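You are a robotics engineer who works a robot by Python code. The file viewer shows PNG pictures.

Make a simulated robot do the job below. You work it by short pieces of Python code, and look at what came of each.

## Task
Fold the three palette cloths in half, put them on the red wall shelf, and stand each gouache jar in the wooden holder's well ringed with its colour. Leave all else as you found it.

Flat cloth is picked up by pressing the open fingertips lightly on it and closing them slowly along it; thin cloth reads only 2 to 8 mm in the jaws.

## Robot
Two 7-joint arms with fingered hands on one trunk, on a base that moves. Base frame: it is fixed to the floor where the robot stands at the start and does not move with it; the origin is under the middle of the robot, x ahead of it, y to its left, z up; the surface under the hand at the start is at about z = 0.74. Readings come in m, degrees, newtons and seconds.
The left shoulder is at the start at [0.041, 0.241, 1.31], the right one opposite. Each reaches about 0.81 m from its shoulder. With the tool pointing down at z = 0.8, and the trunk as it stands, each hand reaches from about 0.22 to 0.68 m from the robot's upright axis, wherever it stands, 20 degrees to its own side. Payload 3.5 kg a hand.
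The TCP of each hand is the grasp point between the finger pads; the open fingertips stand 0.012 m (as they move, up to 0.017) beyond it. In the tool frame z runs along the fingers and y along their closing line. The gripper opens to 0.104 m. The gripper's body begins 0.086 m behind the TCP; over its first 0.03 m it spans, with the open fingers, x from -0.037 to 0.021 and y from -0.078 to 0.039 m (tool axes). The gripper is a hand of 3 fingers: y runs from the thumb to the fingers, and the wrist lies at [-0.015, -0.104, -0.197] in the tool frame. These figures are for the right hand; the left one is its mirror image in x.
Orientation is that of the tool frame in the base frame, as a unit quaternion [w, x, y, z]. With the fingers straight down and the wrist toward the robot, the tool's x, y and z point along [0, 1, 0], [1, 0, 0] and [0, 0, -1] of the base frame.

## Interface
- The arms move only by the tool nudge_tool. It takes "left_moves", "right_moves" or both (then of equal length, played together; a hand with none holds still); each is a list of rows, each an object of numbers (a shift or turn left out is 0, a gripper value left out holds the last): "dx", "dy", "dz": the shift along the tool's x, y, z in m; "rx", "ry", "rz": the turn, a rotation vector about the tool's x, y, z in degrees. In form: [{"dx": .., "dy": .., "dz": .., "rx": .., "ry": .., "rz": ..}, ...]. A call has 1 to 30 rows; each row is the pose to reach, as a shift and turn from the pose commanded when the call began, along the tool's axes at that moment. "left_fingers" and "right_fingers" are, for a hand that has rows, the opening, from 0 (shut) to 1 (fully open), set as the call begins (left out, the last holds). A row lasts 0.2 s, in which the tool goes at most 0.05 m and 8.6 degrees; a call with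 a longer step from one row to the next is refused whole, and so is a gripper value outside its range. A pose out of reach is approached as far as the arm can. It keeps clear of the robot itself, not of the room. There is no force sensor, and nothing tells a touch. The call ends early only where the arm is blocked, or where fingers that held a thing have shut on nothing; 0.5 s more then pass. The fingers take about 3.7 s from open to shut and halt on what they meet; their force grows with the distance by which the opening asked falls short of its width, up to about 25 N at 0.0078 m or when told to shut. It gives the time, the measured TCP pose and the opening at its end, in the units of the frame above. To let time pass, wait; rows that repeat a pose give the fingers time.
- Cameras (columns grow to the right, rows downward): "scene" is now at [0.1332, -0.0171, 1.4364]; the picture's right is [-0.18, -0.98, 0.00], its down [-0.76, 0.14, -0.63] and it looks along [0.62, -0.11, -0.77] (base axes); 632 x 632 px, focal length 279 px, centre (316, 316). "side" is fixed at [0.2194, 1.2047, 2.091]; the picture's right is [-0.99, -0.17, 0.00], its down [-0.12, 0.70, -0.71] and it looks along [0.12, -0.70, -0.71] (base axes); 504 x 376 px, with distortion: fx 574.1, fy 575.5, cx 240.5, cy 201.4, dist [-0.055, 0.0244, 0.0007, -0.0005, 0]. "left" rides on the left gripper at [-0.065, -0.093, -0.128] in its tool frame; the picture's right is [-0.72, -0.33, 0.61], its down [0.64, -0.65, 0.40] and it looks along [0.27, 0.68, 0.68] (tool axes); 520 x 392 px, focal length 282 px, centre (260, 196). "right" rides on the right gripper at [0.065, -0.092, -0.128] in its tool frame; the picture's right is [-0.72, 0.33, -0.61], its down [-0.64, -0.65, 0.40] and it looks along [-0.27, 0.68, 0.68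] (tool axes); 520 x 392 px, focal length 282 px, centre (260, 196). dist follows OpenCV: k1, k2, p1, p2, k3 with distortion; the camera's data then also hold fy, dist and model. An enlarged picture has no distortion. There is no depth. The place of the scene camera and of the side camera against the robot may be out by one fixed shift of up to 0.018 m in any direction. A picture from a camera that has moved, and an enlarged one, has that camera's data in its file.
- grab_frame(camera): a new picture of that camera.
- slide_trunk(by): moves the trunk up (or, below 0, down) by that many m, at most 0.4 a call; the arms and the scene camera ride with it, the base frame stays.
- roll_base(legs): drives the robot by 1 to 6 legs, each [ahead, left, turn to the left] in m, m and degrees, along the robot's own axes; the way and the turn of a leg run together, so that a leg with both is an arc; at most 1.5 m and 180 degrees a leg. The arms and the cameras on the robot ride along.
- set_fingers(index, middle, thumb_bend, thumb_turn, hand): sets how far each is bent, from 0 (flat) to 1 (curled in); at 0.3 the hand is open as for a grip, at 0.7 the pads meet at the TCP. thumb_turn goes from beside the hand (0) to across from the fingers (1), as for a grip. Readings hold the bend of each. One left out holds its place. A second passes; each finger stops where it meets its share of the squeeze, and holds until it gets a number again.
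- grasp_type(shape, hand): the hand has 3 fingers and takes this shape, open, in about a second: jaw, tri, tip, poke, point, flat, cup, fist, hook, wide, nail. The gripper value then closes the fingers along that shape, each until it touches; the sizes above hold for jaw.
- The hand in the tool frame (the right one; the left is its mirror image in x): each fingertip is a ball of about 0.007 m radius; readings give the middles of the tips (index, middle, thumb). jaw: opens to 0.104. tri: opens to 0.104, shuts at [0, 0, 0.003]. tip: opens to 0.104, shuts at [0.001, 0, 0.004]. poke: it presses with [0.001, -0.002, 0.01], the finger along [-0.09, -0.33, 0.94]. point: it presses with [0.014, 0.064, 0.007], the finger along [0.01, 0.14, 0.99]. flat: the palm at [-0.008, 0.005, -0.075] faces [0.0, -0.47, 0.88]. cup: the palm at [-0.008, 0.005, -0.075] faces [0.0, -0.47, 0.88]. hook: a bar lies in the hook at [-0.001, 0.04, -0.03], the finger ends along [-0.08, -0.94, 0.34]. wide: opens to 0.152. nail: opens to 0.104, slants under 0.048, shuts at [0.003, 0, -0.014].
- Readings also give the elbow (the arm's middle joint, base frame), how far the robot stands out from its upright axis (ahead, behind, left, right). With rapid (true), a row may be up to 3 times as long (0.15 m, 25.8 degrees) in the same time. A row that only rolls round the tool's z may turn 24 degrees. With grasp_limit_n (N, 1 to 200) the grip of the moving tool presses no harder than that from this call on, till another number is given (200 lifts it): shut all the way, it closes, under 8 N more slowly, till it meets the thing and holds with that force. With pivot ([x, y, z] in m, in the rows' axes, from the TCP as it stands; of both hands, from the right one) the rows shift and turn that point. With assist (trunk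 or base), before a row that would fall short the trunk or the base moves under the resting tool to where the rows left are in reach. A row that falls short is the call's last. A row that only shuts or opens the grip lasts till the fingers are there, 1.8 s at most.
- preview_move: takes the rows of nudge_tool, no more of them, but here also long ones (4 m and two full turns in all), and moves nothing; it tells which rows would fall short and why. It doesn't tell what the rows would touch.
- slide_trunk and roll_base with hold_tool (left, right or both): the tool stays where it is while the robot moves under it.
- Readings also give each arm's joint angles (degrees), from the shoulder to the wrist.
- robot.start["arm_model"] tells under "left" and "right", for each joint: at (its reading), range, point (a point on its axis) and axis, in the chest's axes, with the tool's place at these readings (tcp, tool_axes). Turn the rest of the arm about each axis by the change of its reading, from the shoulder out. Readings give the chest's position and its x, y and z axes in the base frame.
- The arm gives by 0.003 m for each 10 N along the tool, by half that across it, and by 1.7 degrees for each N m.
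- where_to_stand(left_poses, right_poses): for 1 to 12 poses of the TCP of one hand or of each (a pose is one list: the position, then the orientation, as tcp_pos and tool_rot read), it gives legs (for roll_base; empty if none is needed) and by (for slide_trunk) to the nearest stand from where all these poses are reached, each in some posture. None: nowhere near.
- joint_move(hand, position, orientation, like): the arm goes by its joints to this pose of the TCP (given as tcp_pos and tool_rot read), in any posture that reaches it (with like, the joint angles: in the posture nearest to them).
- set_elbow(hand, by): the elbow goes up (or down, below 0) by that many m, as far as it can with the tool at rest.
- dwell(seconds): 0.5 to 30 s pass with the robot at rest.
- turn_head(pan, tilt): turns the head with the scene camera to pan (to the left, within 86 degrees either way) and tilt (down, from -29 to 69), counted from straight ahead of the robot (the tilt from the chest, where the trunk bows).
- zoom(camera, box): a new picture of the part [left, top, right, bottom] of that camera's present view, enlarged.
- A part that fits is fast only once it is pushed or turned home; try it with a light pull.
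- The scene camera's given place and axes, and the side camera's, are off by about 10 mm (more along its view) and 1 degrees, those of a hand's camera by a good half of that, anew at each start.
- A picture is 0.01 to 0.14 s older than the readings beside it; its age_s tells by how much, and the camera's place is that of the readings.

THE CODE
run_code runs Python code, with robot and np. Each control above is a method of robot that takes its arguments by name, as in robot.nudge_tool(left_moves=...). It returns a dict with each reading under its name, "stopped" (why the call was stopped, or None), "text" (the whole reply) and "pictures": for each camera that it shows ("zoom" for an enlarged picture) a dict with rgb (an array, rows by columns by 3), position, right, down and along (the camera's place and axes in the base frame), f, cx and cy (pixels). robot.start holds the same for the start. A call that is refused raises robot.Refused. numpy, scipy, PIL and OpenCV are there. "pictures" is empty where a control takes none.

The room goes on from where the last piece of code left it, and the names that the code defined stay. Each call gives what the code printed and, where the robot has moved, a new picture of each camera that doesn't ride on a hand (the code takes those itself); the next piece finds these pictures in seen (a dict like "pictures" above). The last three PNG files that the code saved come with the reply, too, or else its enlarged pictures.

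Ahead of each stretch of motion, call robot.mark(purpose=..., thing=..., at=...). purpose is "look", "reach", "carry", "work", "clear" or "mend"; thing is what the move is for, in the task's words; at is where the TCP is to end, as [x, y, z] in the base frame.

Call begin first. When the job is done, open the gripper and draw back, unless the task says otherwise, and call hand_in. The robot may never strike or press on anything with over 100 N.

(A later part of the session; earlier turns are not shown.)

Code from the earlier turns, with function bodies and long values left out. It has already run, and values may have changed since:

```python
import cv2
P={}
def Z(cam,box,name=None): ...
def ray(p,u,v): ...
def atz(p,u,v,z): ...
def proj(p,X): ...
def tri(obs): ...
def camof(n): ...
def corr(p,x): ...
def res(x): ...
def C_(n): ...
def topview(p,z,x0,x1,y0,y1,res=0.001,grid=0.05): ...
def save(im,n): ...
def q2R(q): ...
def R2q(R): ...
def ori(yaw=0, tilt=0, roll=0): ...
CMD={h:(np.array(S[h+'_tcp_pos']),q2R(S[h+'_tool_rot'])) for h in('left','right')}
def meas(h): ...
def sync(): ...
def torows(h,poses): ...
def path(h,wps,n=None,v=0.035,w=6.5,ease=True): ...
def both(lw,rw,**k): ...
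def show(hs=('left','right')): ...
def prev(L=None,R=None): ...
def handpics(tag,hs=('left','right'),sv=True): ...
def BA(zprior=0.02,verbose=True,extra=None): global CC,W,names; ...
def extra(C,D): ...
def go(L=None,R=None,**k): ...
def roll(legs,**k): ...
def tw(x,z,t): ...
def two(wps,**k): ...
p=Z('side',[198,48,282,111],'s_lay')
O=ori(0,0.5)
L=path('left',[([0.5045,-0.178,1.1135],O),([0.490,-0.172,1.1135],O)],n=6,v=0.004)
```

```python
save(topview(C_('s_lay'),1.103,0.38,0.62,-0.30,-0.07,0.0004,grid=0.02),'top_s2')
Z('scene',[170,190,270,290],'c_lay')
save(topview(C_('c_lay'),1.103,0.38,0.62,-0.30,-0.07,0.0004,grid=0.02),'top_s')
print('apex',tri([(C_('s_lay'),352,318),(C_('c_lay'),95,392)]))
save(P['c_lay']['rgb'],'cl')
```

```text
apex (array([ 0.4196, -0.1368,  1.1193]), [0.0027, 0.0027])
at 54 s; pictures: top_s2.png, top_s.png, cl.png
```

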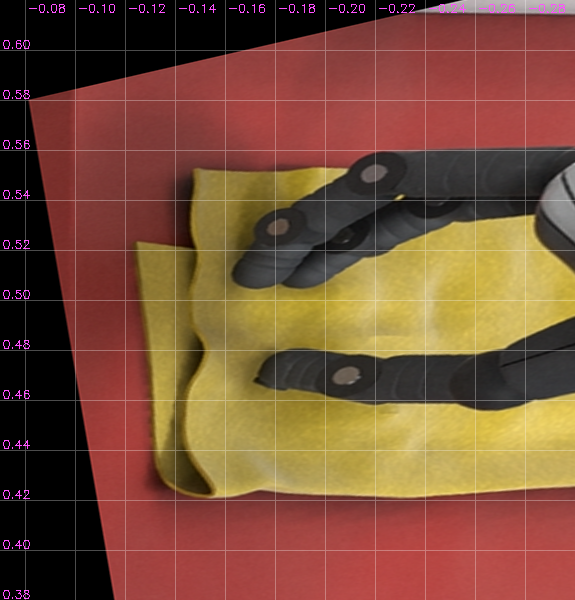

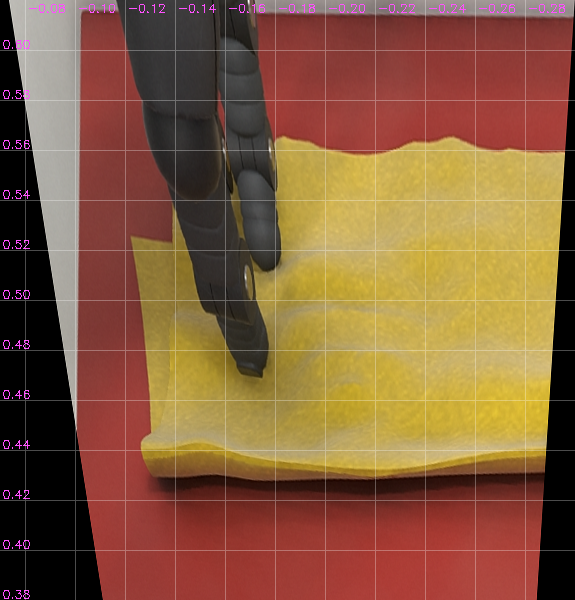

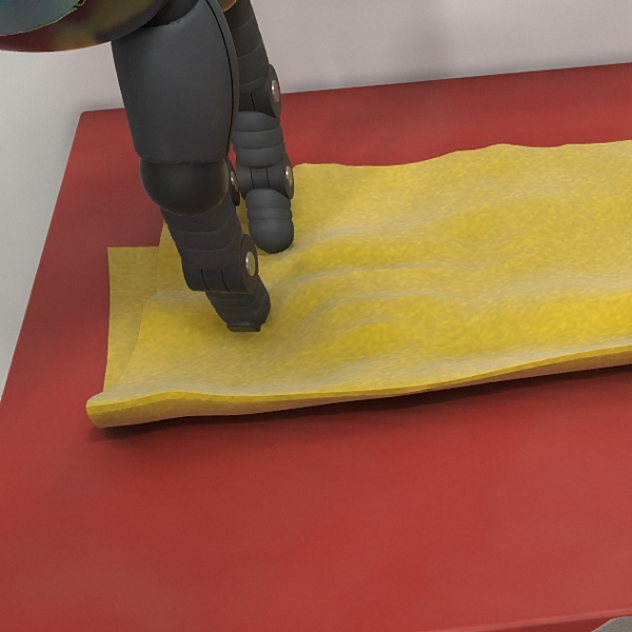

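```python
robot.mark(purpose='mend',thing='yellow palette cloth: take the fold and lay it again evenly',at=[0.425,-0.152,1.116])
O=ori(0,0.5)
L,R=both([([0.489,-0.172,1.135],O),([0.46,-0.162,1.15],O),([0.426,-0.152,1.147],O)],[([0.33,-0.355,1.155],ori(0,6)),([0.40,-0.35,1.155],O),([0.428,-0.348,1.147],O)],v=0.025)
prev(L,R)
go(L,R,lf=0.27,rf=0.27)
handpics('14',sv=False)
Z('side',[198,48,282,111],'s_lay')
save(topview(C_('s_lay'),1.114,0.38,0.60,-0.43,-0.09,0.0004,grid=0.02),'top_s2')
p=Z('left',[230,110,460,330],'left14z'); save(cv2.resize(p['rgb'],None,fx=2,fy=2,interpolation=cv2.INTER_CUBIC),'zl')
p=Z('right',[90,110,320,330],'right14z'); save(cv2.resize(p['rgb'],None,fx=2,fy=2,interpolation=cv2.INTER_CUBIC),'zr')
```

```text
every row is in reach
left fingertips at the last pose, as now bent (base frame): [[0.445, -0.158, 1.143], [0.445, -0.141, 1.143], [0.406, -0.152, 1.144]]
right fingertips at the last pose, as now bent (base frame): [[0.447, -0.342, 1.143], [0.446, -0.359, 1.143], [0.408, -0.348, 1.144]]
t 56.0 stopped None base [-0.1739, -0.2896, 0.1] chest [-0.1508, -0.2902, 1.3111]
left [ 0.4257 -0.1513  1.1467] err [-0.0003  0.0007 -0.0003] [ 0.16  0.01 -0.16] gap 0.0294 bend [0.59, 0.6, 0.59, 1.0] 
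   tips [[-0.0062, 0.0213, 0.0039], [0.0109, 0.0207, 0.0044], [0.0004, -0.0222, 0.0032]] elbow [0.144, 0.051, 1.233] q [74.3, 23.8, -54.2, 87.1, 40.1, -90.6, 45.9]
right [ 0.4278 -0.3478  1.1469] err [-0.0002  0.0002 -0.0001] [ 0.08  0.1  -0.08] gap 0.0272 bend [0.59, 0.59, 0.59, 1.0] 
   tips [[0.0055, 0.0216, 0.0041], [-0.0107, 0.0206, 0.0034], [-0.0003, -0.0228, 0.0029]] elbow [0.166, -0.593, 1.308] q [92.3, 17.3, -81.8, 79.2, 54.5, -79.6, 62.7]
at 56 s; pictures: scene, side, top_s2.png, zl.png, zr.png
```

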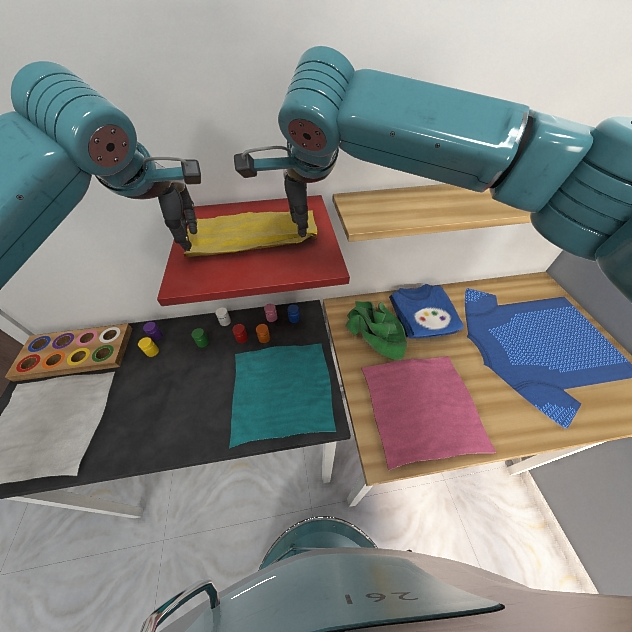

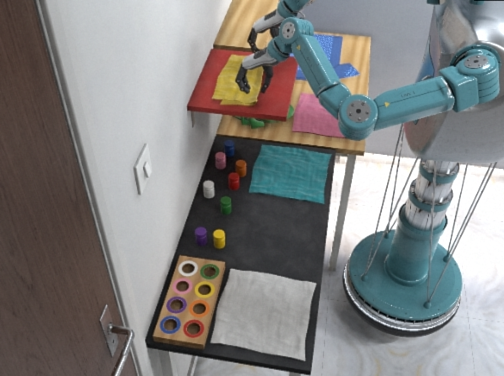

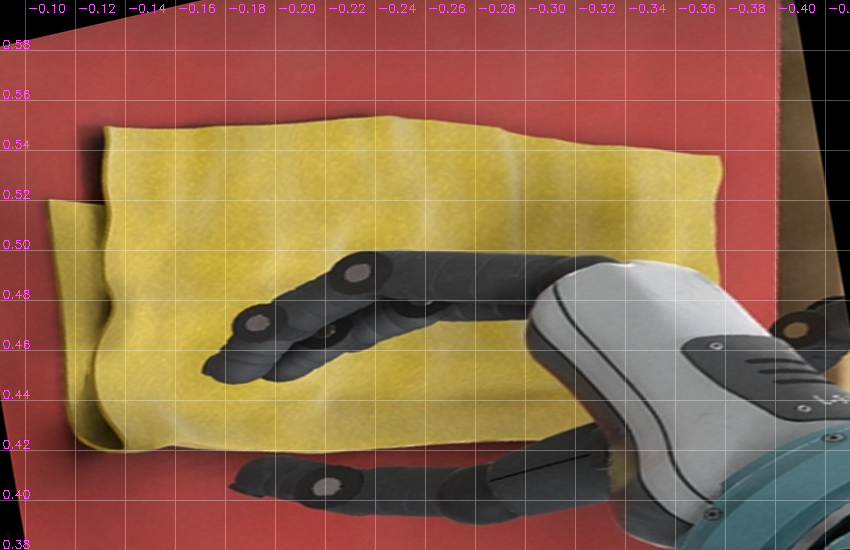

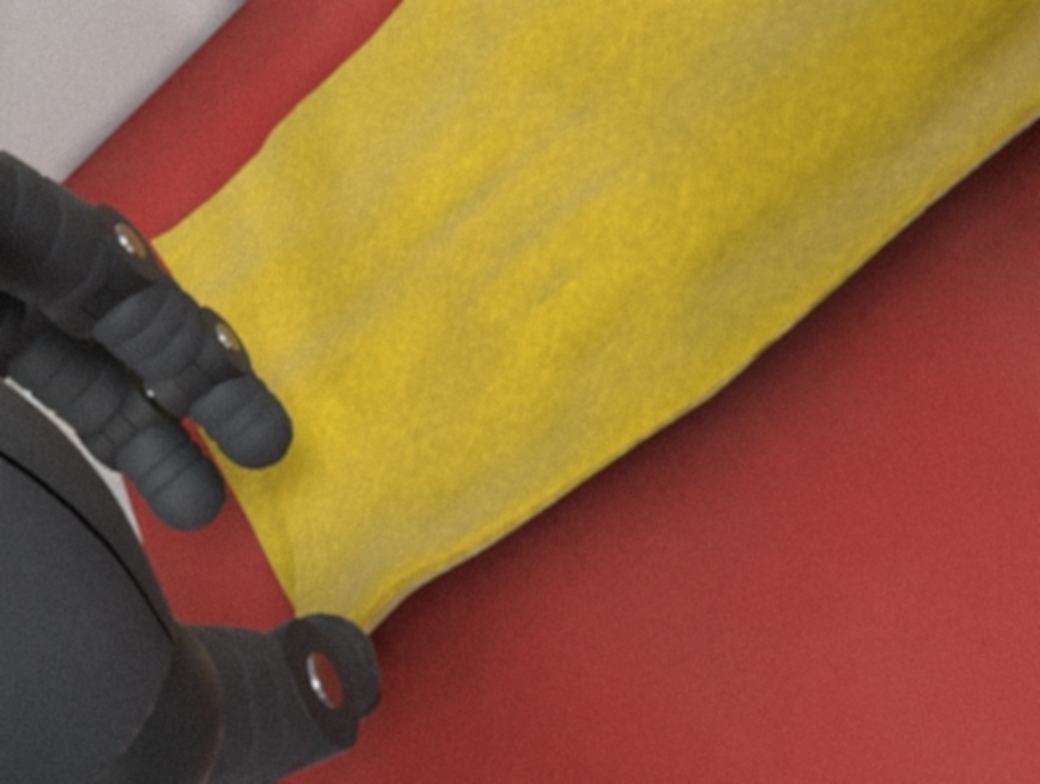

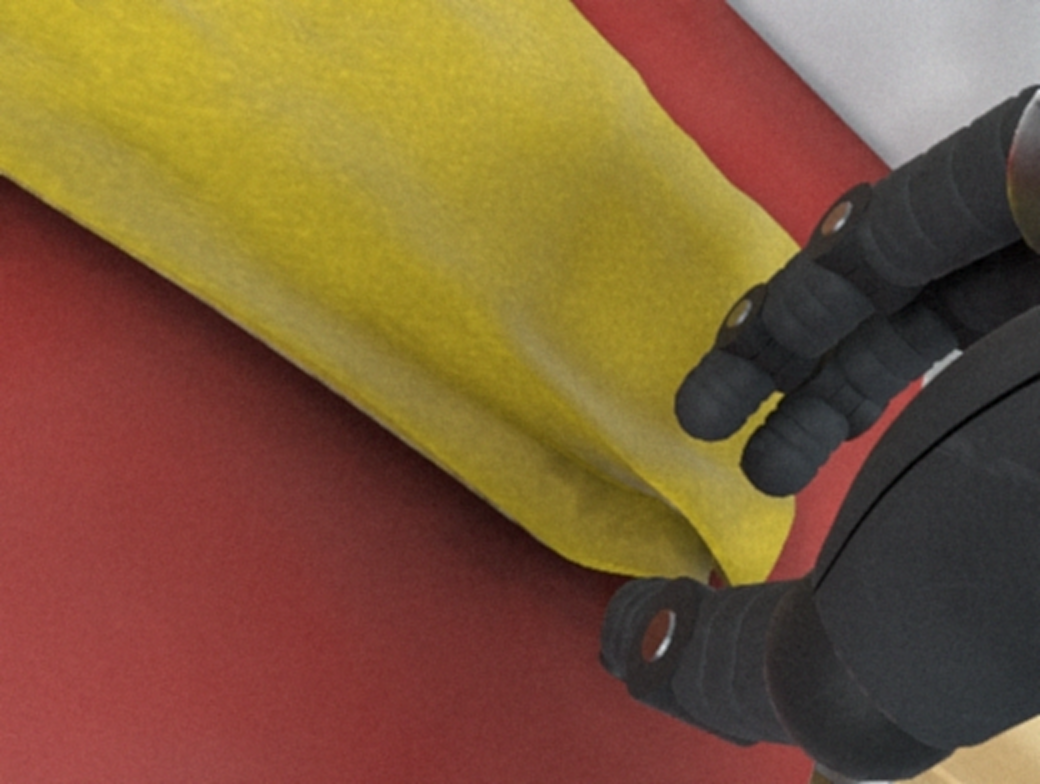

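```python
a=topview(C_('right14z'),1.112,0.39,0.51,-0.40,-0.26,0.0002,grid=0.01); save(a,'tr')
a=topview(C_('left14z'),1.112,0.39,0.51,-0.25,-0.11,0.0002,grid=0.01); save(a,'tl')
Z('scene',[255,195,335,275],'c_lay')
save(P['c_lay']['rgb'],'cl')
```

```text
at 56 s; pictures: tr.png, tl.png, cl.png
```

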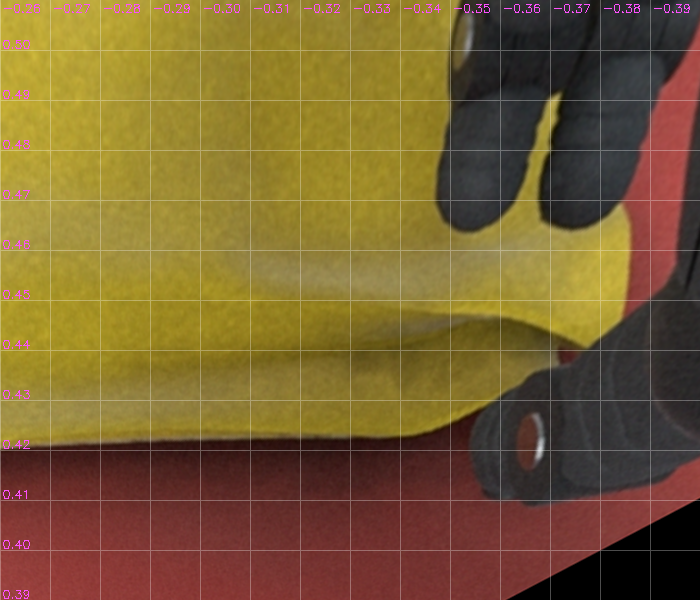

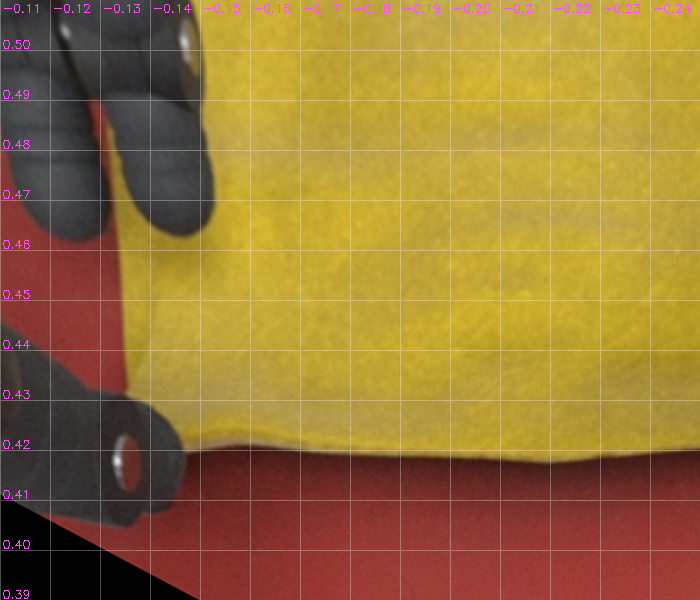

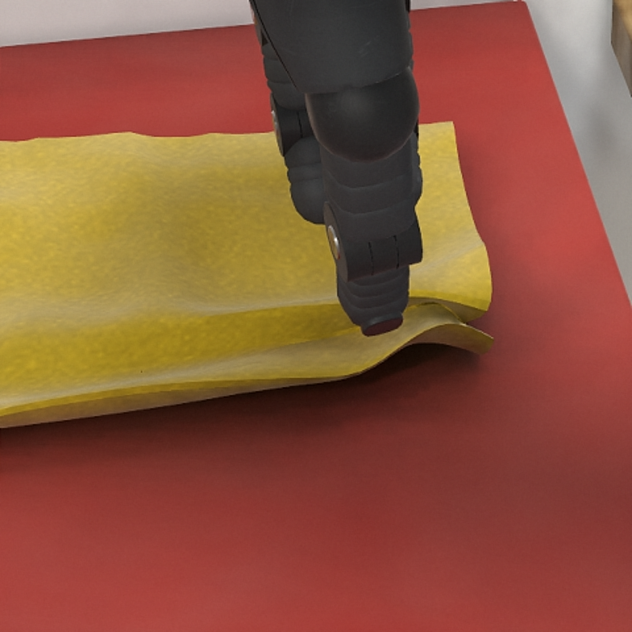

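```python
O=ori(0,3)
gl=np.array([0.4225,-0.152]); gr=np.array([0.420,-0.334])
L,R=both([([*gl,1.13],O),([*gl,1.112],O)],[([*gr,1.13],O),([*gr,1.112],O)],v=0.01)
go(L,R)
go([CMD['left']],[CMD['right']],lf=0,rf=0)
handpics('15',sv=False)
p=Z('left',[230,150,430,300],'left15z'); save(cv2.resize(p['rgb'],None,fx=1.5,fy=1.5,interpolation=cv2.INTER_CUBIC),'zl')
p=Z('right',[110,150,310,300],'right15z'); save(cv2.resize(p['rgb'],None,fx=1.5,fy=1.5,interpolation=cv2.INTER_CUBIC),'zr')
p=Z('side',[198,48,282,111],'s_lay'); save(cv2.resize(p['rgb'],None,fx=1.5,fy=1.5,interpolation=cv2.INTER_CUBIC),'sl')
```

```text
t 57.8 stopped None base [-0.1739, -0.2896, 0.1] chest [-0.1514, -0.2903, 1.3118]
left [ 0.422  -0.1522  1.1133] err [-0.0005 -0.0002  0.0013] [-0.16  0.08 -0.17] gap 0.0296 bend [0.59, 0.6, 0.58, 1.0] 
   tips [[-0.0062, 0.0213, 0.0039], [0.0109, 0.0207, 0.0044], [0.0004, -0.0222, 0.0032]] elbow [0.132, 0.06, 1.21] q [69.1, 25.7, -55.4, 91.0, 35.8, -86.3, 48.5]
right [ 0.4194 -0.3344  1.1133] err [-0.0006 -0.0004  0.0013] [-0.08  0.   -0.08] gap 0.0274 bend [0.59, 0.59, 0.59, 1.0] 
   tips [[0.0055, 0.0216, 0.0041], [-0.0107, 0.0206, 0.0034], [-0.0003, -0.0216, 0.0037]] elbow [0.166, -0.591, 1.292] q [89.4, 17.0, -85.4, 83.1, 48.8, -77.3, 69.3]
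t 60.8 stopped None base [-0.1739, -0.2896, 0.1] chest [-0.1512, -0.2904, 1.3117]
left [ 0.422  -0.1526  1.1139] err [-0.0005 -0.0006  0.0019] [-0.24  0.   -0.17] gap 0.0 bend [0.7, 0.72, 0.7, 1.0] 
   tips [[-0.0053, 0.0036, 0.0043], [0.0108, 0.0004, 0.0038], [-0.0005, -0.01, 0.0039]] elbow [0.133, 0.06, 1.21] q [69.2, 25.7, -55.4, 91.1, 35.9, -86.4, 48.5]
right [ 0.4203 -0.3337  1.1122] err [0.0003 0.0003 0.0002] [ 0.    0.08 -0.16] gap 0.0 bend [0.71, 0.72, 0.7, 1.0] 
   tips [[0.0065, 0.0006, 0.0027], [-0.0113, 0.0001, 0.0029], [-0.0018, 0.0003, 0.0017]] elbow [0.166, -0.59, 1.292] q [89.3, 16.8, -85.4, 82.7, 48.8, -77.1, 69.2]
at 62 s; pictures: scene, side, zl.png, zr.png, sl.png
```

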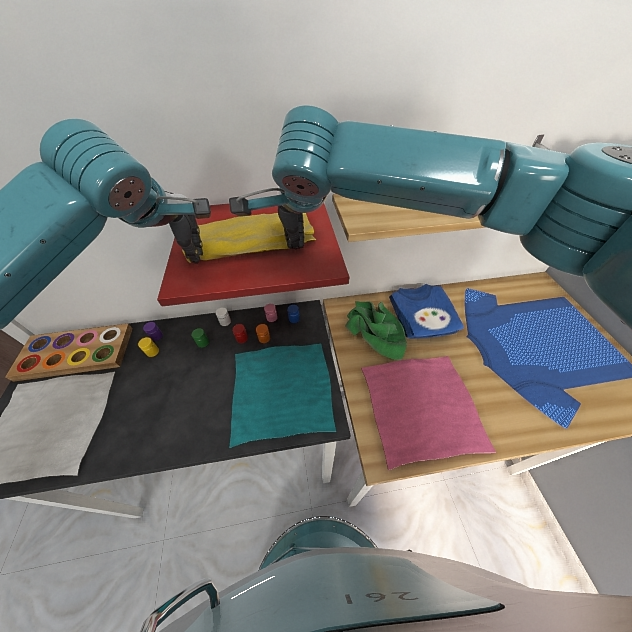

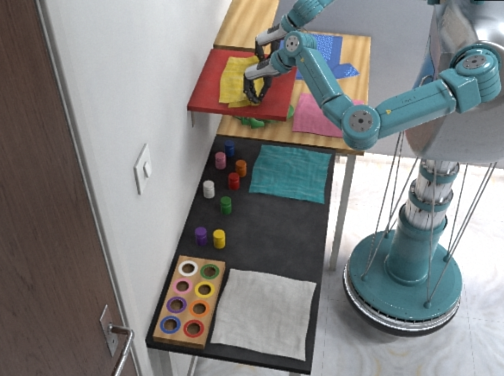

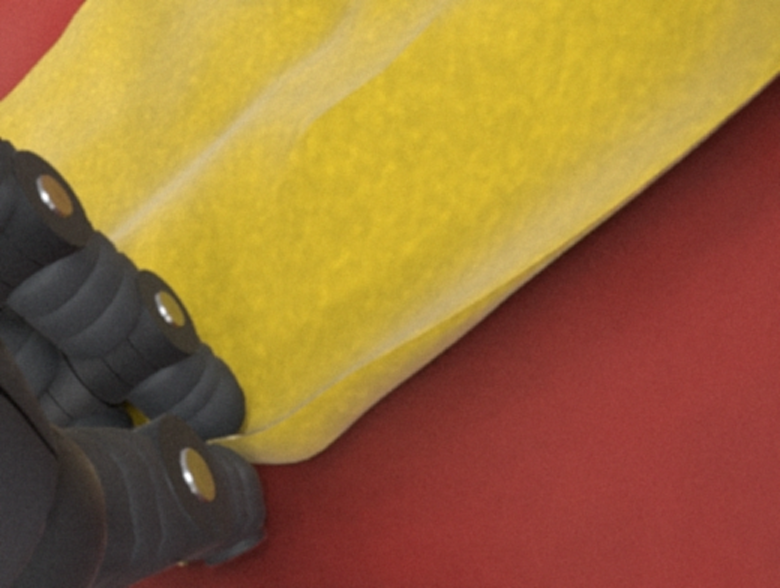

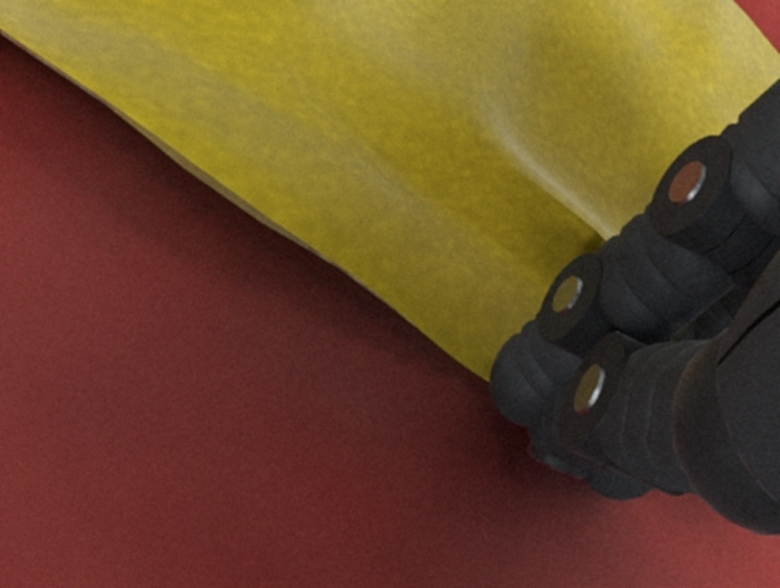

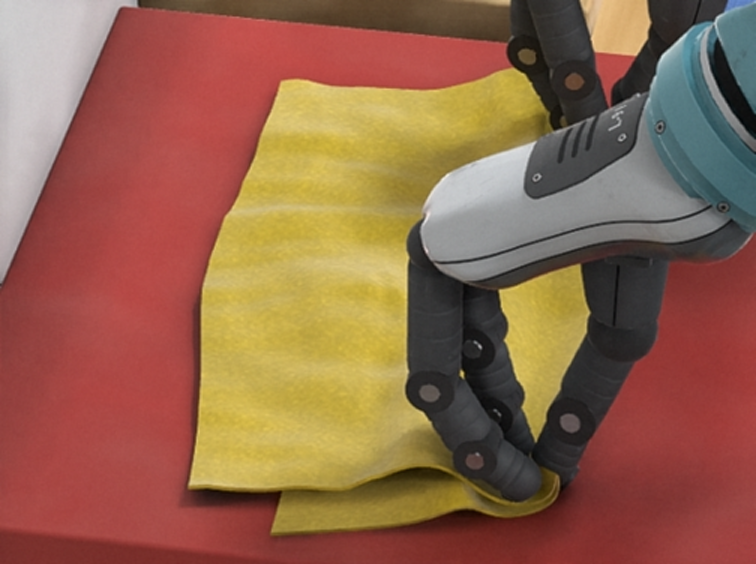

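```python
robot.mark(purpose='mend',thing='yellow palette cloth: right pinch slid over the fold',at=[0.42,-0.334,1.111])
O2=ori(0,-2)
R=[(np.array([*gr,z]),o) for z,o in [(1.120,ori(0,2)),(1.127,ori(0,0)),(1.13,O2),(1.13,O2),(1.13,O2)]]
go(R=R,rf=0.3)
p=Z('right',[90,110,320,330],'right16z'); save(topview(C_('right16z'),1.109,0.39,0.51,-0.40,-0.26,0.0002,grid=0.01),'tr')
save(cv2.resize(p['rgb'],None,fx=1.5,fy=1.5,interpolation=cv2.INTER_CUBIC),'zr')
```

```text
t 62.6 stopped None base [-0.1739, -0.2896, 0.1] chest [-0.1512, -0.2905, 1.3117]
right [ 0.4204 -0.3338  1.1304] err [0.0004 0.0002 0.0004] [-0.25  0.03 -0.16] gap 0.03 bend [0.58, 0.58, 0.58, 1.0] 
   tips [[0.0059, 0.0229, 0.0043], [-0.0109, 0.0225, 0.0036], [0.0003, -0.0231, 0.0028]] elbow [0.168, -0.579, 1.304] q [91.4, 14.7, -82.9, 77.0, 55.6, -79.8, 63.3]
at 63 s; pictures: scene, side, tr.png, zr.png
```

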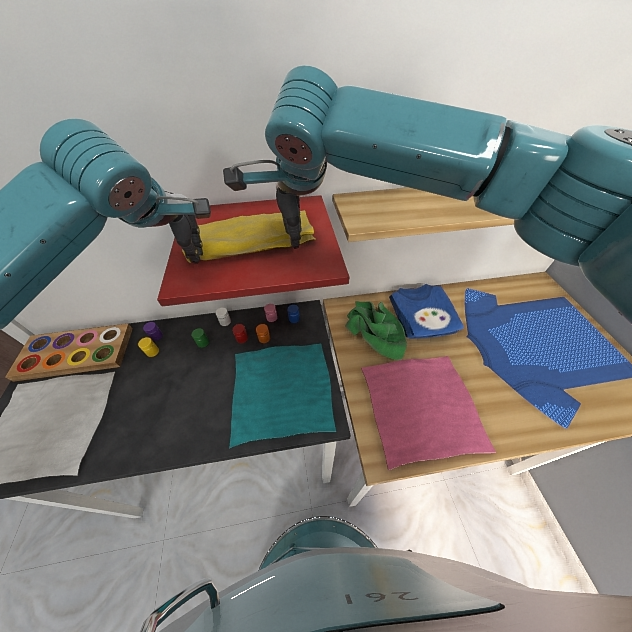

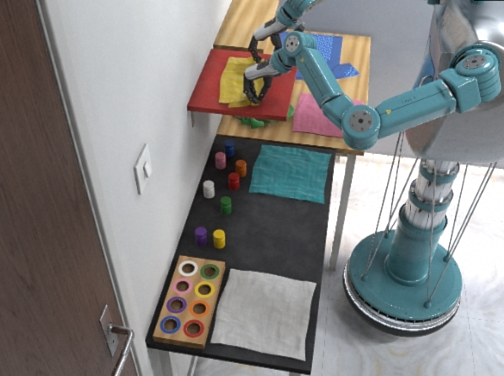

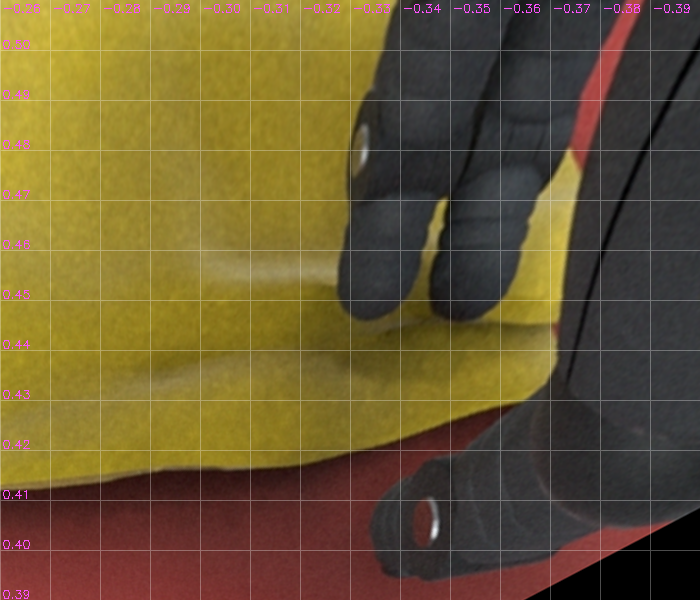

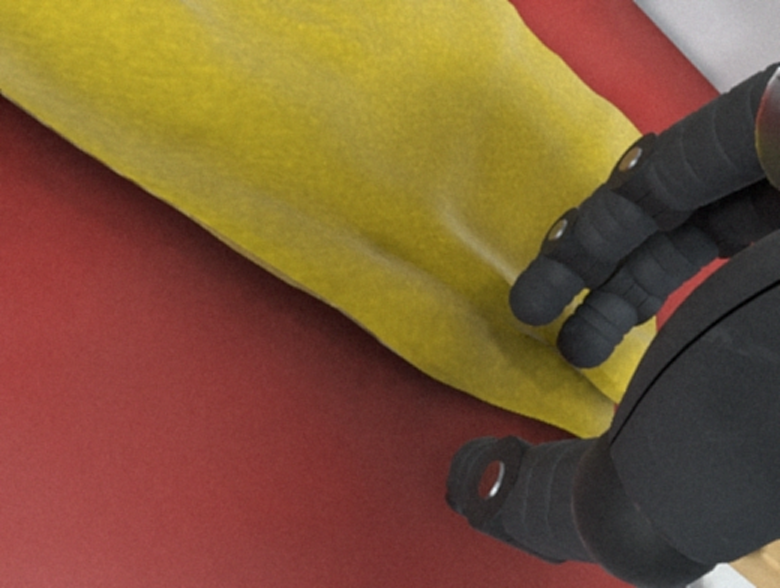

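```python
gr=np.array([0.4215,-0.333])
R=path('right',[([*gr,1.1108],O2)],n=4)
go(R=R)
go(R=[CMD['right']],rf=0)
p=Z('right',[110,150,310,300],'right15z'); save(cv2.resize(p['rgb'],None,fx=1.5,fy=1.5,interpolation=cv2.INTER_CUBIC),'zr')
```

```text
t 63.9 stopped None base [-0.1739, -0.2896, 0.1] chest [-0.1516, -0.2904, 1.3117]
right [ 0.422  -0.3329  1.1135] err [0.0005 0.0001 0.0027] [-0.08 -0.3  -0.16] gap 0.0308 bend [0.58, 0.59, 0.58, 1.0] 
   tips [[0.0056, 0.0215, 0.0037], [-0.0109, 0.0225, 0.0036], [0.0003, -0.0231, 0.0028]] elbow [0.168, -0.579, 1.294] q [89.6, 14.6, -83.5, 76.9, 53.7, -78.2, 64.1]
t 66.5 stopped None base [-0.1739, -0.2896, 0.1] chest [-0.1514, -0.2904, 1.3117]
right [ 0.4221 -0.3328  1.1127] err [0.0006 0.0002 0.0019] [-0.16 -0.22 -0.16] gap 0.0 bend [0.71, 0.72, 0.7, 1.0] 
   tips [[0.007, 0.0011, 0.0041], [-0.0124, -0.0009, 0.0028], [-0.002, 0.0015, 0.0016]] elbow [0.168, -0.579, 1.294] q [89.5, 14.6, -83.5, 76.8, 53.8, -78.2, 64.0]
at 66 s; pictures: scene, side, zr.png
```

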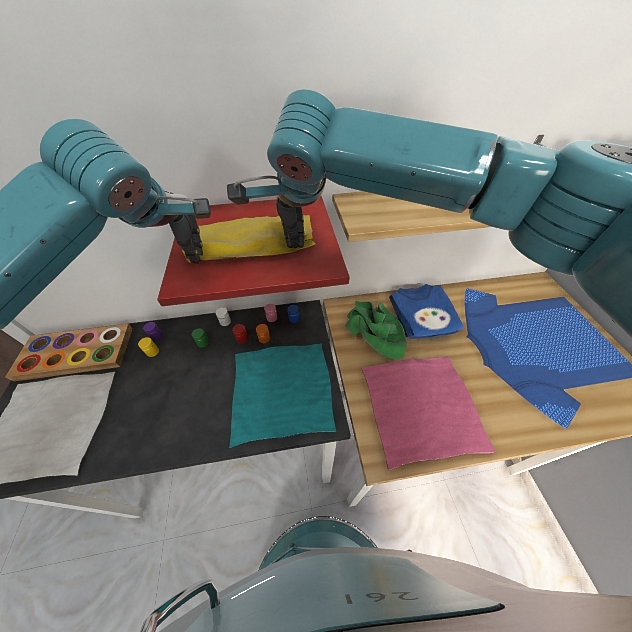

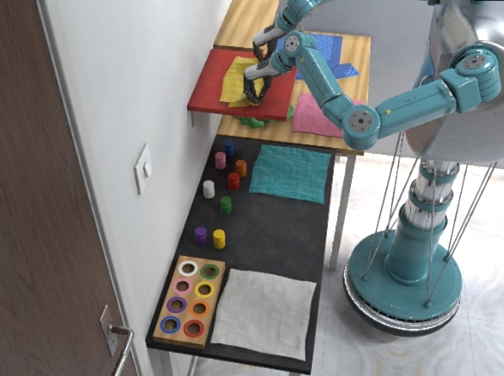

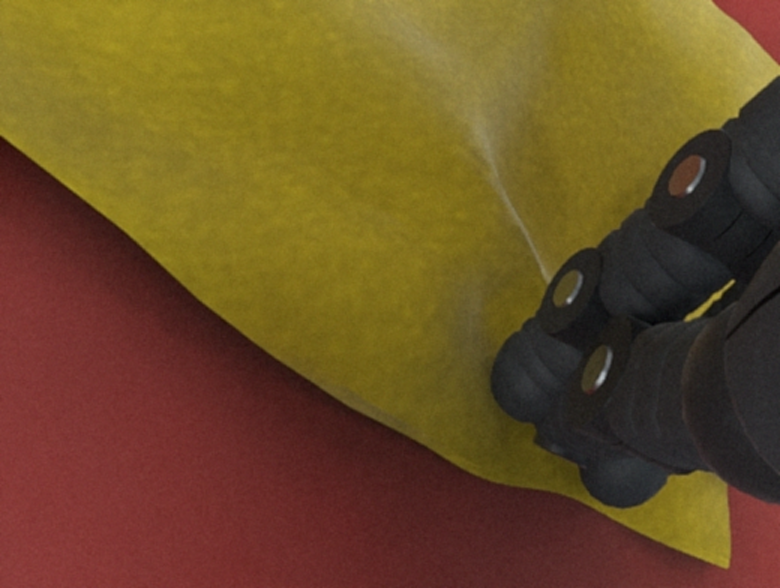

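```python
robot.mark(purpose='mend',thing='yellow palette cloth: raise the fold so the right hand can take it',at=[0.415,-0.333,1.145])
R=[(np.array([x,-0.333,z]),o) for x,z,o in [(0.4215,1.120,O2),(0.421,1.132,ori(0,-1)),(0.419,1.142,ori(0,0)),(0.417,1.148,ori(0,1))]+[(0.415,1.15,ori(0,1))]*5]
L=[CMD['left']]*2+path('left',[([0.428,-0.158,1.18],O)],n=7)
go(L,R,rf=0.42)
p=Z('right',[30,80,330,330],'right17z'); save(cv2.resize(p['rgb'],None,fx=1.5,fy=1.5,interpolation=cv2.INTER_CUBIC),'zr')
p=Z('scene',[170,150,340,320],'c_lay'); save(p['rgb'],'cl')
p=Z('side',[198,30,298,115],'s_lay'); save(cv2.resize(p['rgb'],None,fx=1.5,fy=1.5,interpolation=cv2.INTER_CUBIC),'sl')
```

```text
t 68.9 stopped None base [-0.1739, -0.2896, 0.1] chest [-0.1509, -0.2903, 1.3124]
left [ 0.4275 -0.1581  1.1799] err [-0.0005 -0.0001 -0.0001] [-0.16  0.08 -0.17] gap 0.0 bend [0.7, 0.72, 0.7, 1.0] 
   tips [[-0.0053, 0.0036, 0.0043], [0.0108, 0.0004, 0.0038], [-0.0008, -0.0092, 0.0043]] elbow [0.148, 0.047, 1.248] q [77.1, 23.0, -53.5, 87.7, 40.2, -92.1, 46.3]
right [ 0.4156 -0.3332  1.1495] err [ 0.0006 -0.0002 -0.0005] [-0.24  0.27 -0.16] gap 0.042 bend [0.54, 0.53, 0.54, 1.0] 
   tips [[0.0065, 0.028, 0.0037], [-0.0113, 0.0286, 0.0041], [-0.0001, -0.03, 0.0029]] elbow [0.167, -0.586, 1.31] q [92.3, 16.0, -81.9, 81.5, 53.5, -81.6, 65.5]
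at 69 s; pictures: scene, side, zr.png, cl.png, sl.png
```

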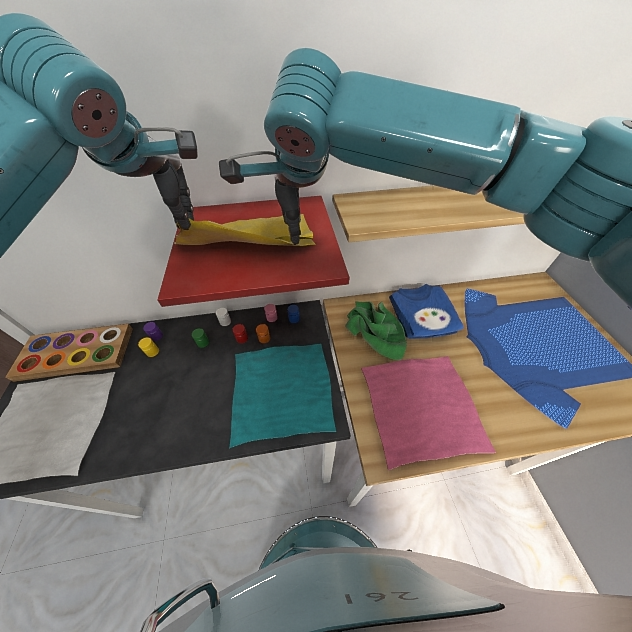

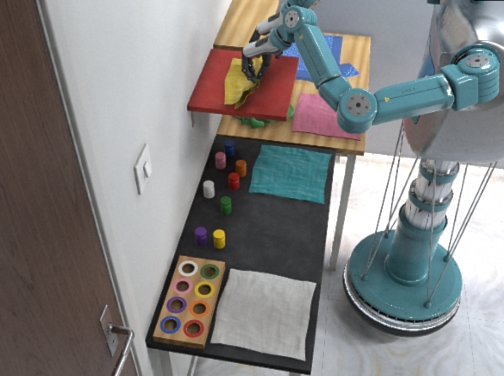

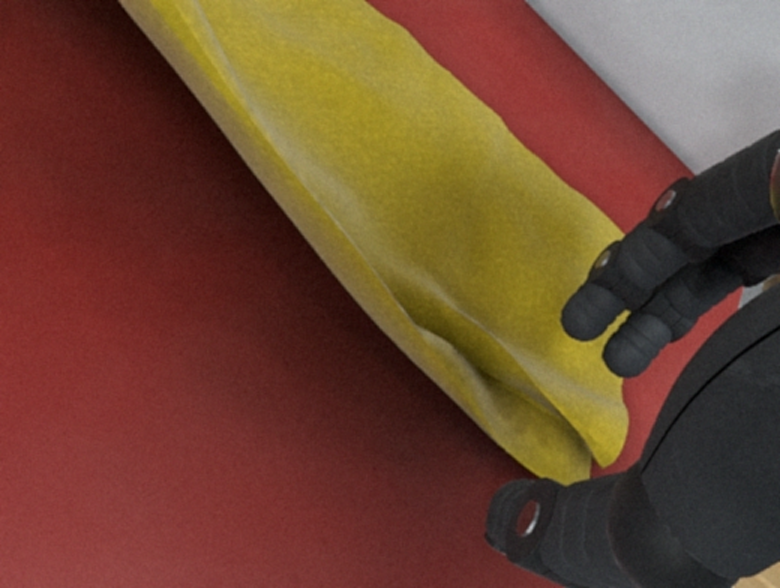

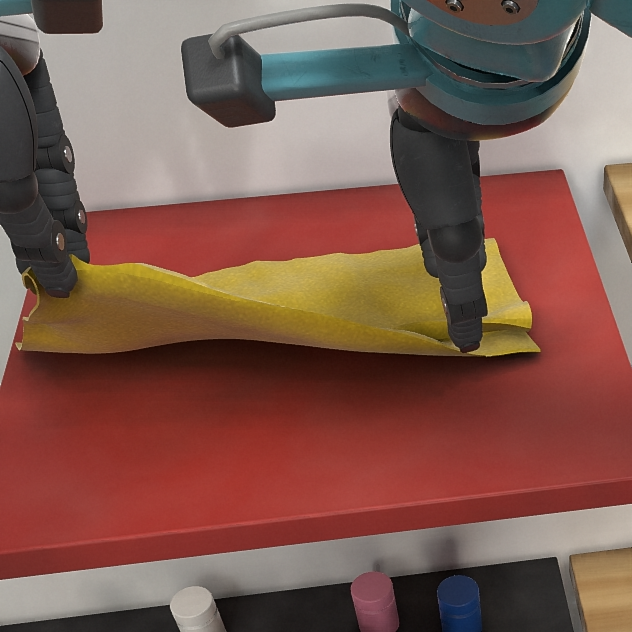

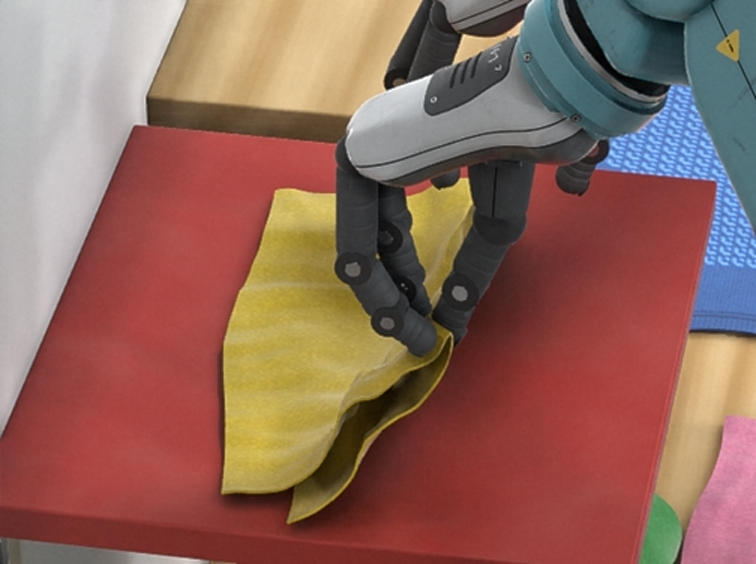

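```python
def curve_tri(pa,ca,pb,cb):
    cb=np.array(cb,float); t=np.linspace(0,len(cb)-1,400)
    cbb=np.c_[np.interp(t,range(len(cb)),cb[:,0]),np.interp(t,range(len(cb)),cb[:,1])]
    for u,v in ca:
        best=min((tri([(pa,u,v),(pb,*q)]) for q in cbb),key=lambda x:x[1][0]); print((u,v),best)
p=Z('right',[120,170,290,300],'right18z'); save(cv2.resize(p['rgb'],None,fx=2,fy=2,interpolation=cv2.INTER_CUBIC),'zr')
p=Z('scene',[255,205,325,275],'c_lay2'); save(p['rgb'],'cl')
curve_tri(C_('c_lay'),[(250,301),(330,317),(400,333),(440,343),(485,353)],C_('right17z'),np.array([(190,20),(250,125),(330,215),(380,280),(410,325),(445,370),(470,410),(530,472)])/1.5)
```

```text
(250, 301) (array([ 0.4111, -0.2387,  1.1589]), [0.0, 0.0])
(330, 317) (array([ 0.4125, -0.2728,  1.1452]), [0.0, 0.0])
(400, 333) (array([ 0.4099, -0.3043,  1.1339]), [0.0, 0.0])
(440, 343) (array([ 0.4087, -0.3228,  1.1265]), [0.0001, 0.0001])
(485, 353) (array([ 0.4122, -0.3449,  1.1153]), [0.0, 0.0])
at 69 s; pictures: zr.png, cl.png
```

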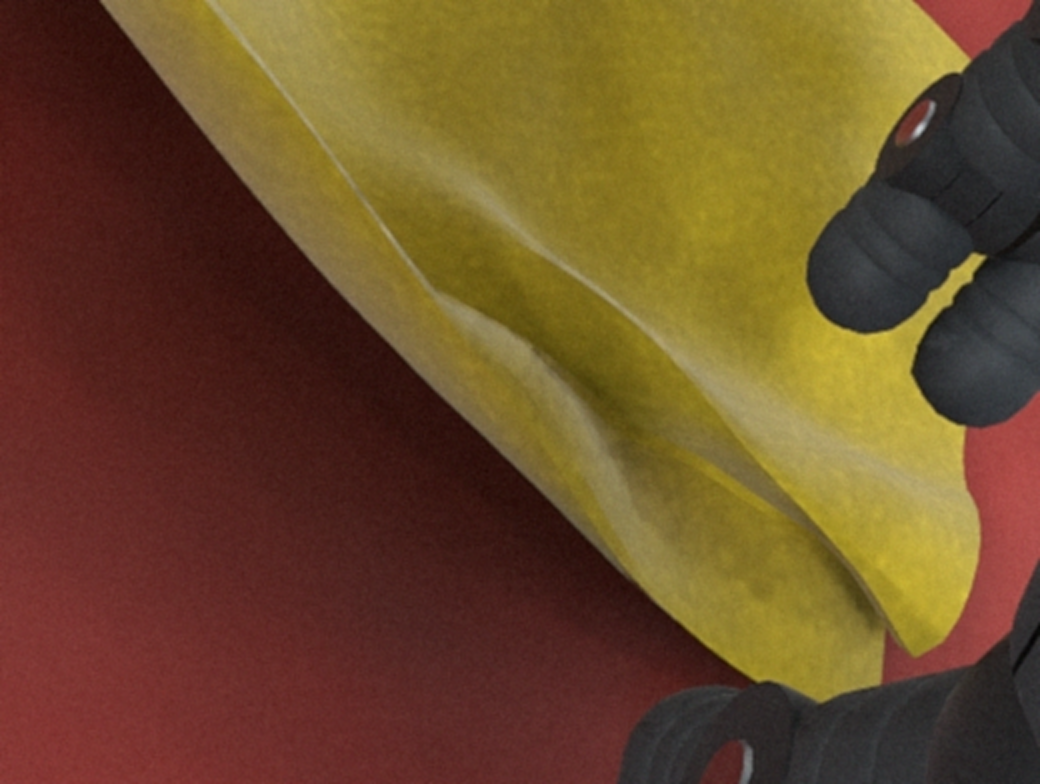

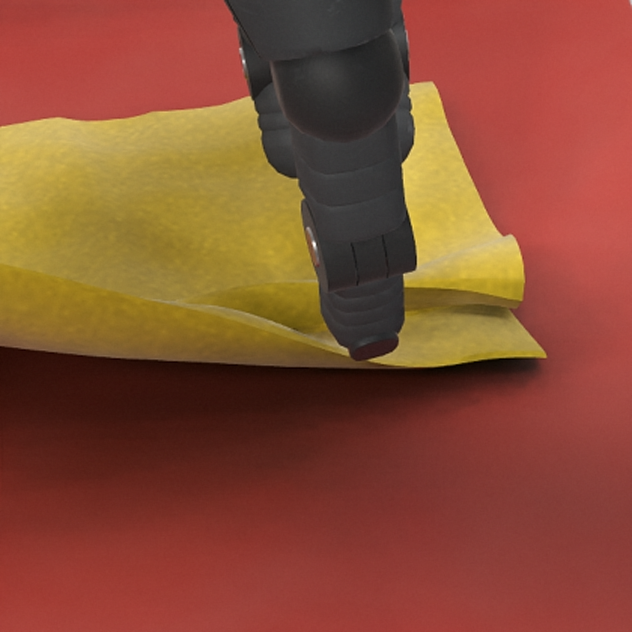

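```python
O3=ori(0,3,14)
gr=np.array([0.411,-0.320])
R=path('right',[([0.411,-0.328,1.143],ori(0,2,9)),([*gr,1.116],O3)],n=7)
prev(R=R)
go(R=R,rf=0.28)
go(R=[CMD['right']],rf=0)
p=Z('right',[110,150,310,300],'right15z'); save(cv2.resize(p['rgb'],None,fx=1.5,fy=1.5,interpolation=cv2.INTER_CUBIC),'zr')
p=Z('scene',[170,150,340,320],'c_lay'); save(p['rgb'],'cl')
```

```text
every row is in reach
right fingertips at the last pose, as now bent (base frame): [[0.439, -0.313, 1.115], [0.44, -0.33, 1.111], [0.381, -0.319, 1.111]]
t 70.7 stopped None base [-0.1739, -0.2896, 0.1] chest [-0.151, -0.2904, 1.3126]
right [ 0.4114 -0.3195  1.1158] err [ 0.0004  0.0005 -0.0002] [0.14 0.06 0.05] gap 0.0288 bend [0.59, 0.59, 0.59, 1.0] 
   tips [[0.0054, 0.0211, 0.0045], [-0.0111, 0.0226, 0.004], [-0.0005, -0.0232, 0.0026]] elbow [0.155, -0.622, 1.27] q [84.1, 22.9, -79.5, 89.2, 49.0, -69.1, 73.8]
t 72.9 stopped None base [-0.1739, -0.2896, 0.1] chest [-0.1511, -0.2902, 1.3126]
right [ 0.4112 -0.3194  1.116 ] err [0.0002 0.0006 0.    ] [-0.02  0.05  0.05] gap 0.0 bend [0.7, 0.72, 0.7, 1.0] 
   tips [[0.007, 0.0028, 0.0042], [-0.0113, -0.0005, 0.004], [-0.0005, -0.0009, 0.0021]] elbow [0.155, -0.621, 1.27] q [84.1, 22.9, -79.5, 89.2, 49.1, -69.2, 73.7]
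at 73 s; pictures: scene, side, zr.png, cl.png
```

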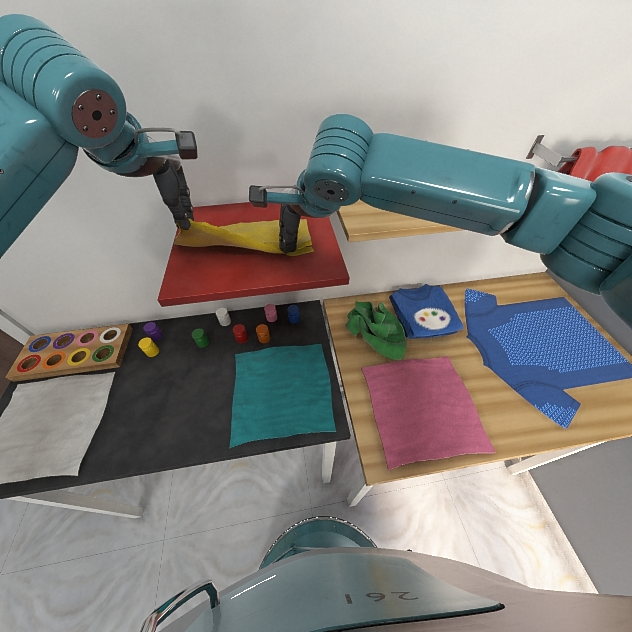

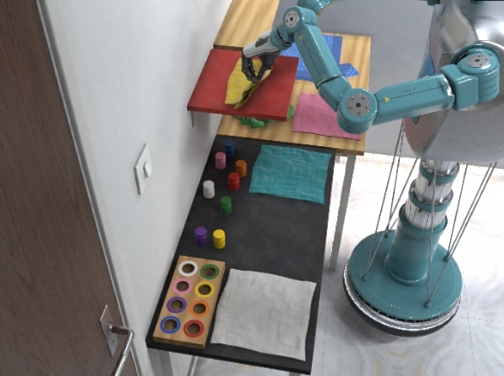

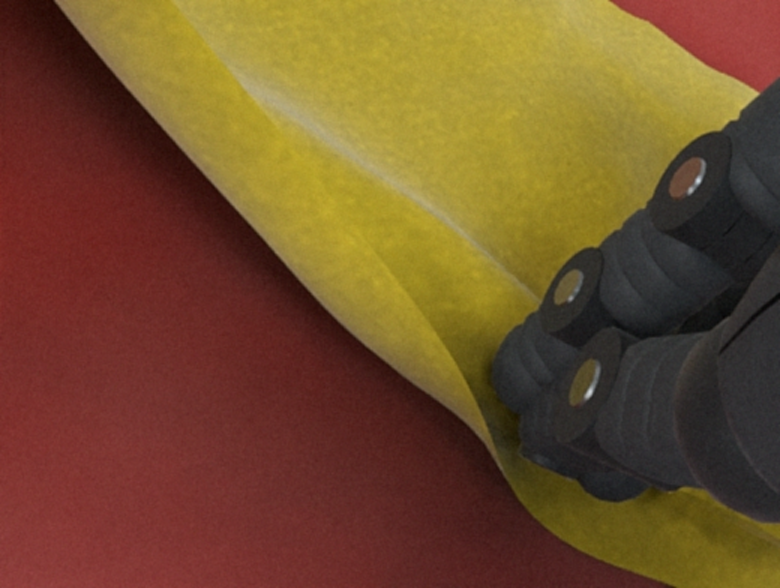

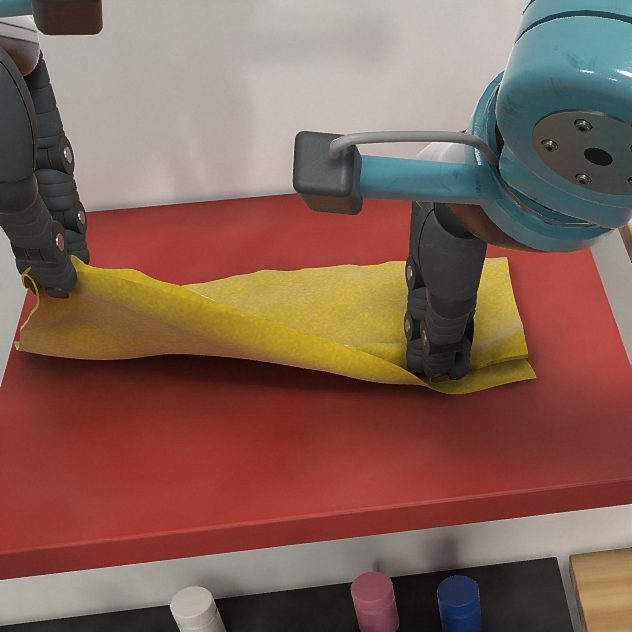

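```python
R=path('right',[([0.410,-0.326,1.14],ori(0,3,16)),([0.41,-0.335,1.19],ori(0,8,22))],n=10)
L=[CMD['left']]*2+path('left',[([0.47,-0.165,1.23],ori(0,3))],n=8)
prev(L,R)
go(L,R,rf=0.5)
p=Z('right',[30,80,330,330],'right17z'); save(cv2.resize(p['rgb'],None,fx=1.5,fy=1.5,interpolation=cv2.INTER_CUBIC),'zr')
p=Z('scene',[170,150,340,320],'c_lay'); save(p['rgb'],'cl')
p=Z('side',[198,30,298,115],'s_lay'); save(cv2.resize(p['rgb'],None,fx=1.5,fy=1.5,interpolation=cv2.INTER_CUBIC),'sl')
```

```text
every row is in reach
left fingertips at the last pose, as now bent (base frame): [[0.474, -0.171, 1.226], [0.47, -0.154, 1.226], [0.461, -0.166, 1.225]]
right fingertips at the last pose, as now bent (base frame): [[0.412, -0.327, 1.189], [0.41, -0.344, 1.182], [0.41, -0.335, 1.187]]
t 75.3 stopped None base [-0.1739, -0.2896, 0.1] chest [-0.1509, -0.2904, 1.3119]
left [ 0.47   -0.1655  1.2301] err [ 0.     -0.0005  0.0001] [-0.32  0.25 -0.17] gap 0.0 bend [0.7, 0.72, 0.7, 1.0] 
   tips [[-0.0053, 0.0036, 0.0043], [0.0108, 0.0004, 0.0038], [-0.0008, -0.0092, 0.0043]] elbow [0.165, 0.009, 1.291] q [86.2, 15.4, -52.4, 69.5, 41.6, -89.7, 38.4]
right [ 0.4101 -0.3345  1.1907] err [0.0001 0.0005 0.0007] [-0.01  0.02 -0.15] gap 0.0494 bend [0.5, 0.5, 0.51, 1.0] 
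   tips [[0.0057, 0.0333, 0.0037], [-0.0102, 0.0326, 0.0036], [-0.0004, -0.0344, 0.0028]] elbow [0.144, -0.657, 1.29] q [87.3, 30.0, -74.2, 96.8, 52.1, -66.8, 75.2]
at 75 s; pictures: scene, side, zr.png, cl.png, sl.png
```

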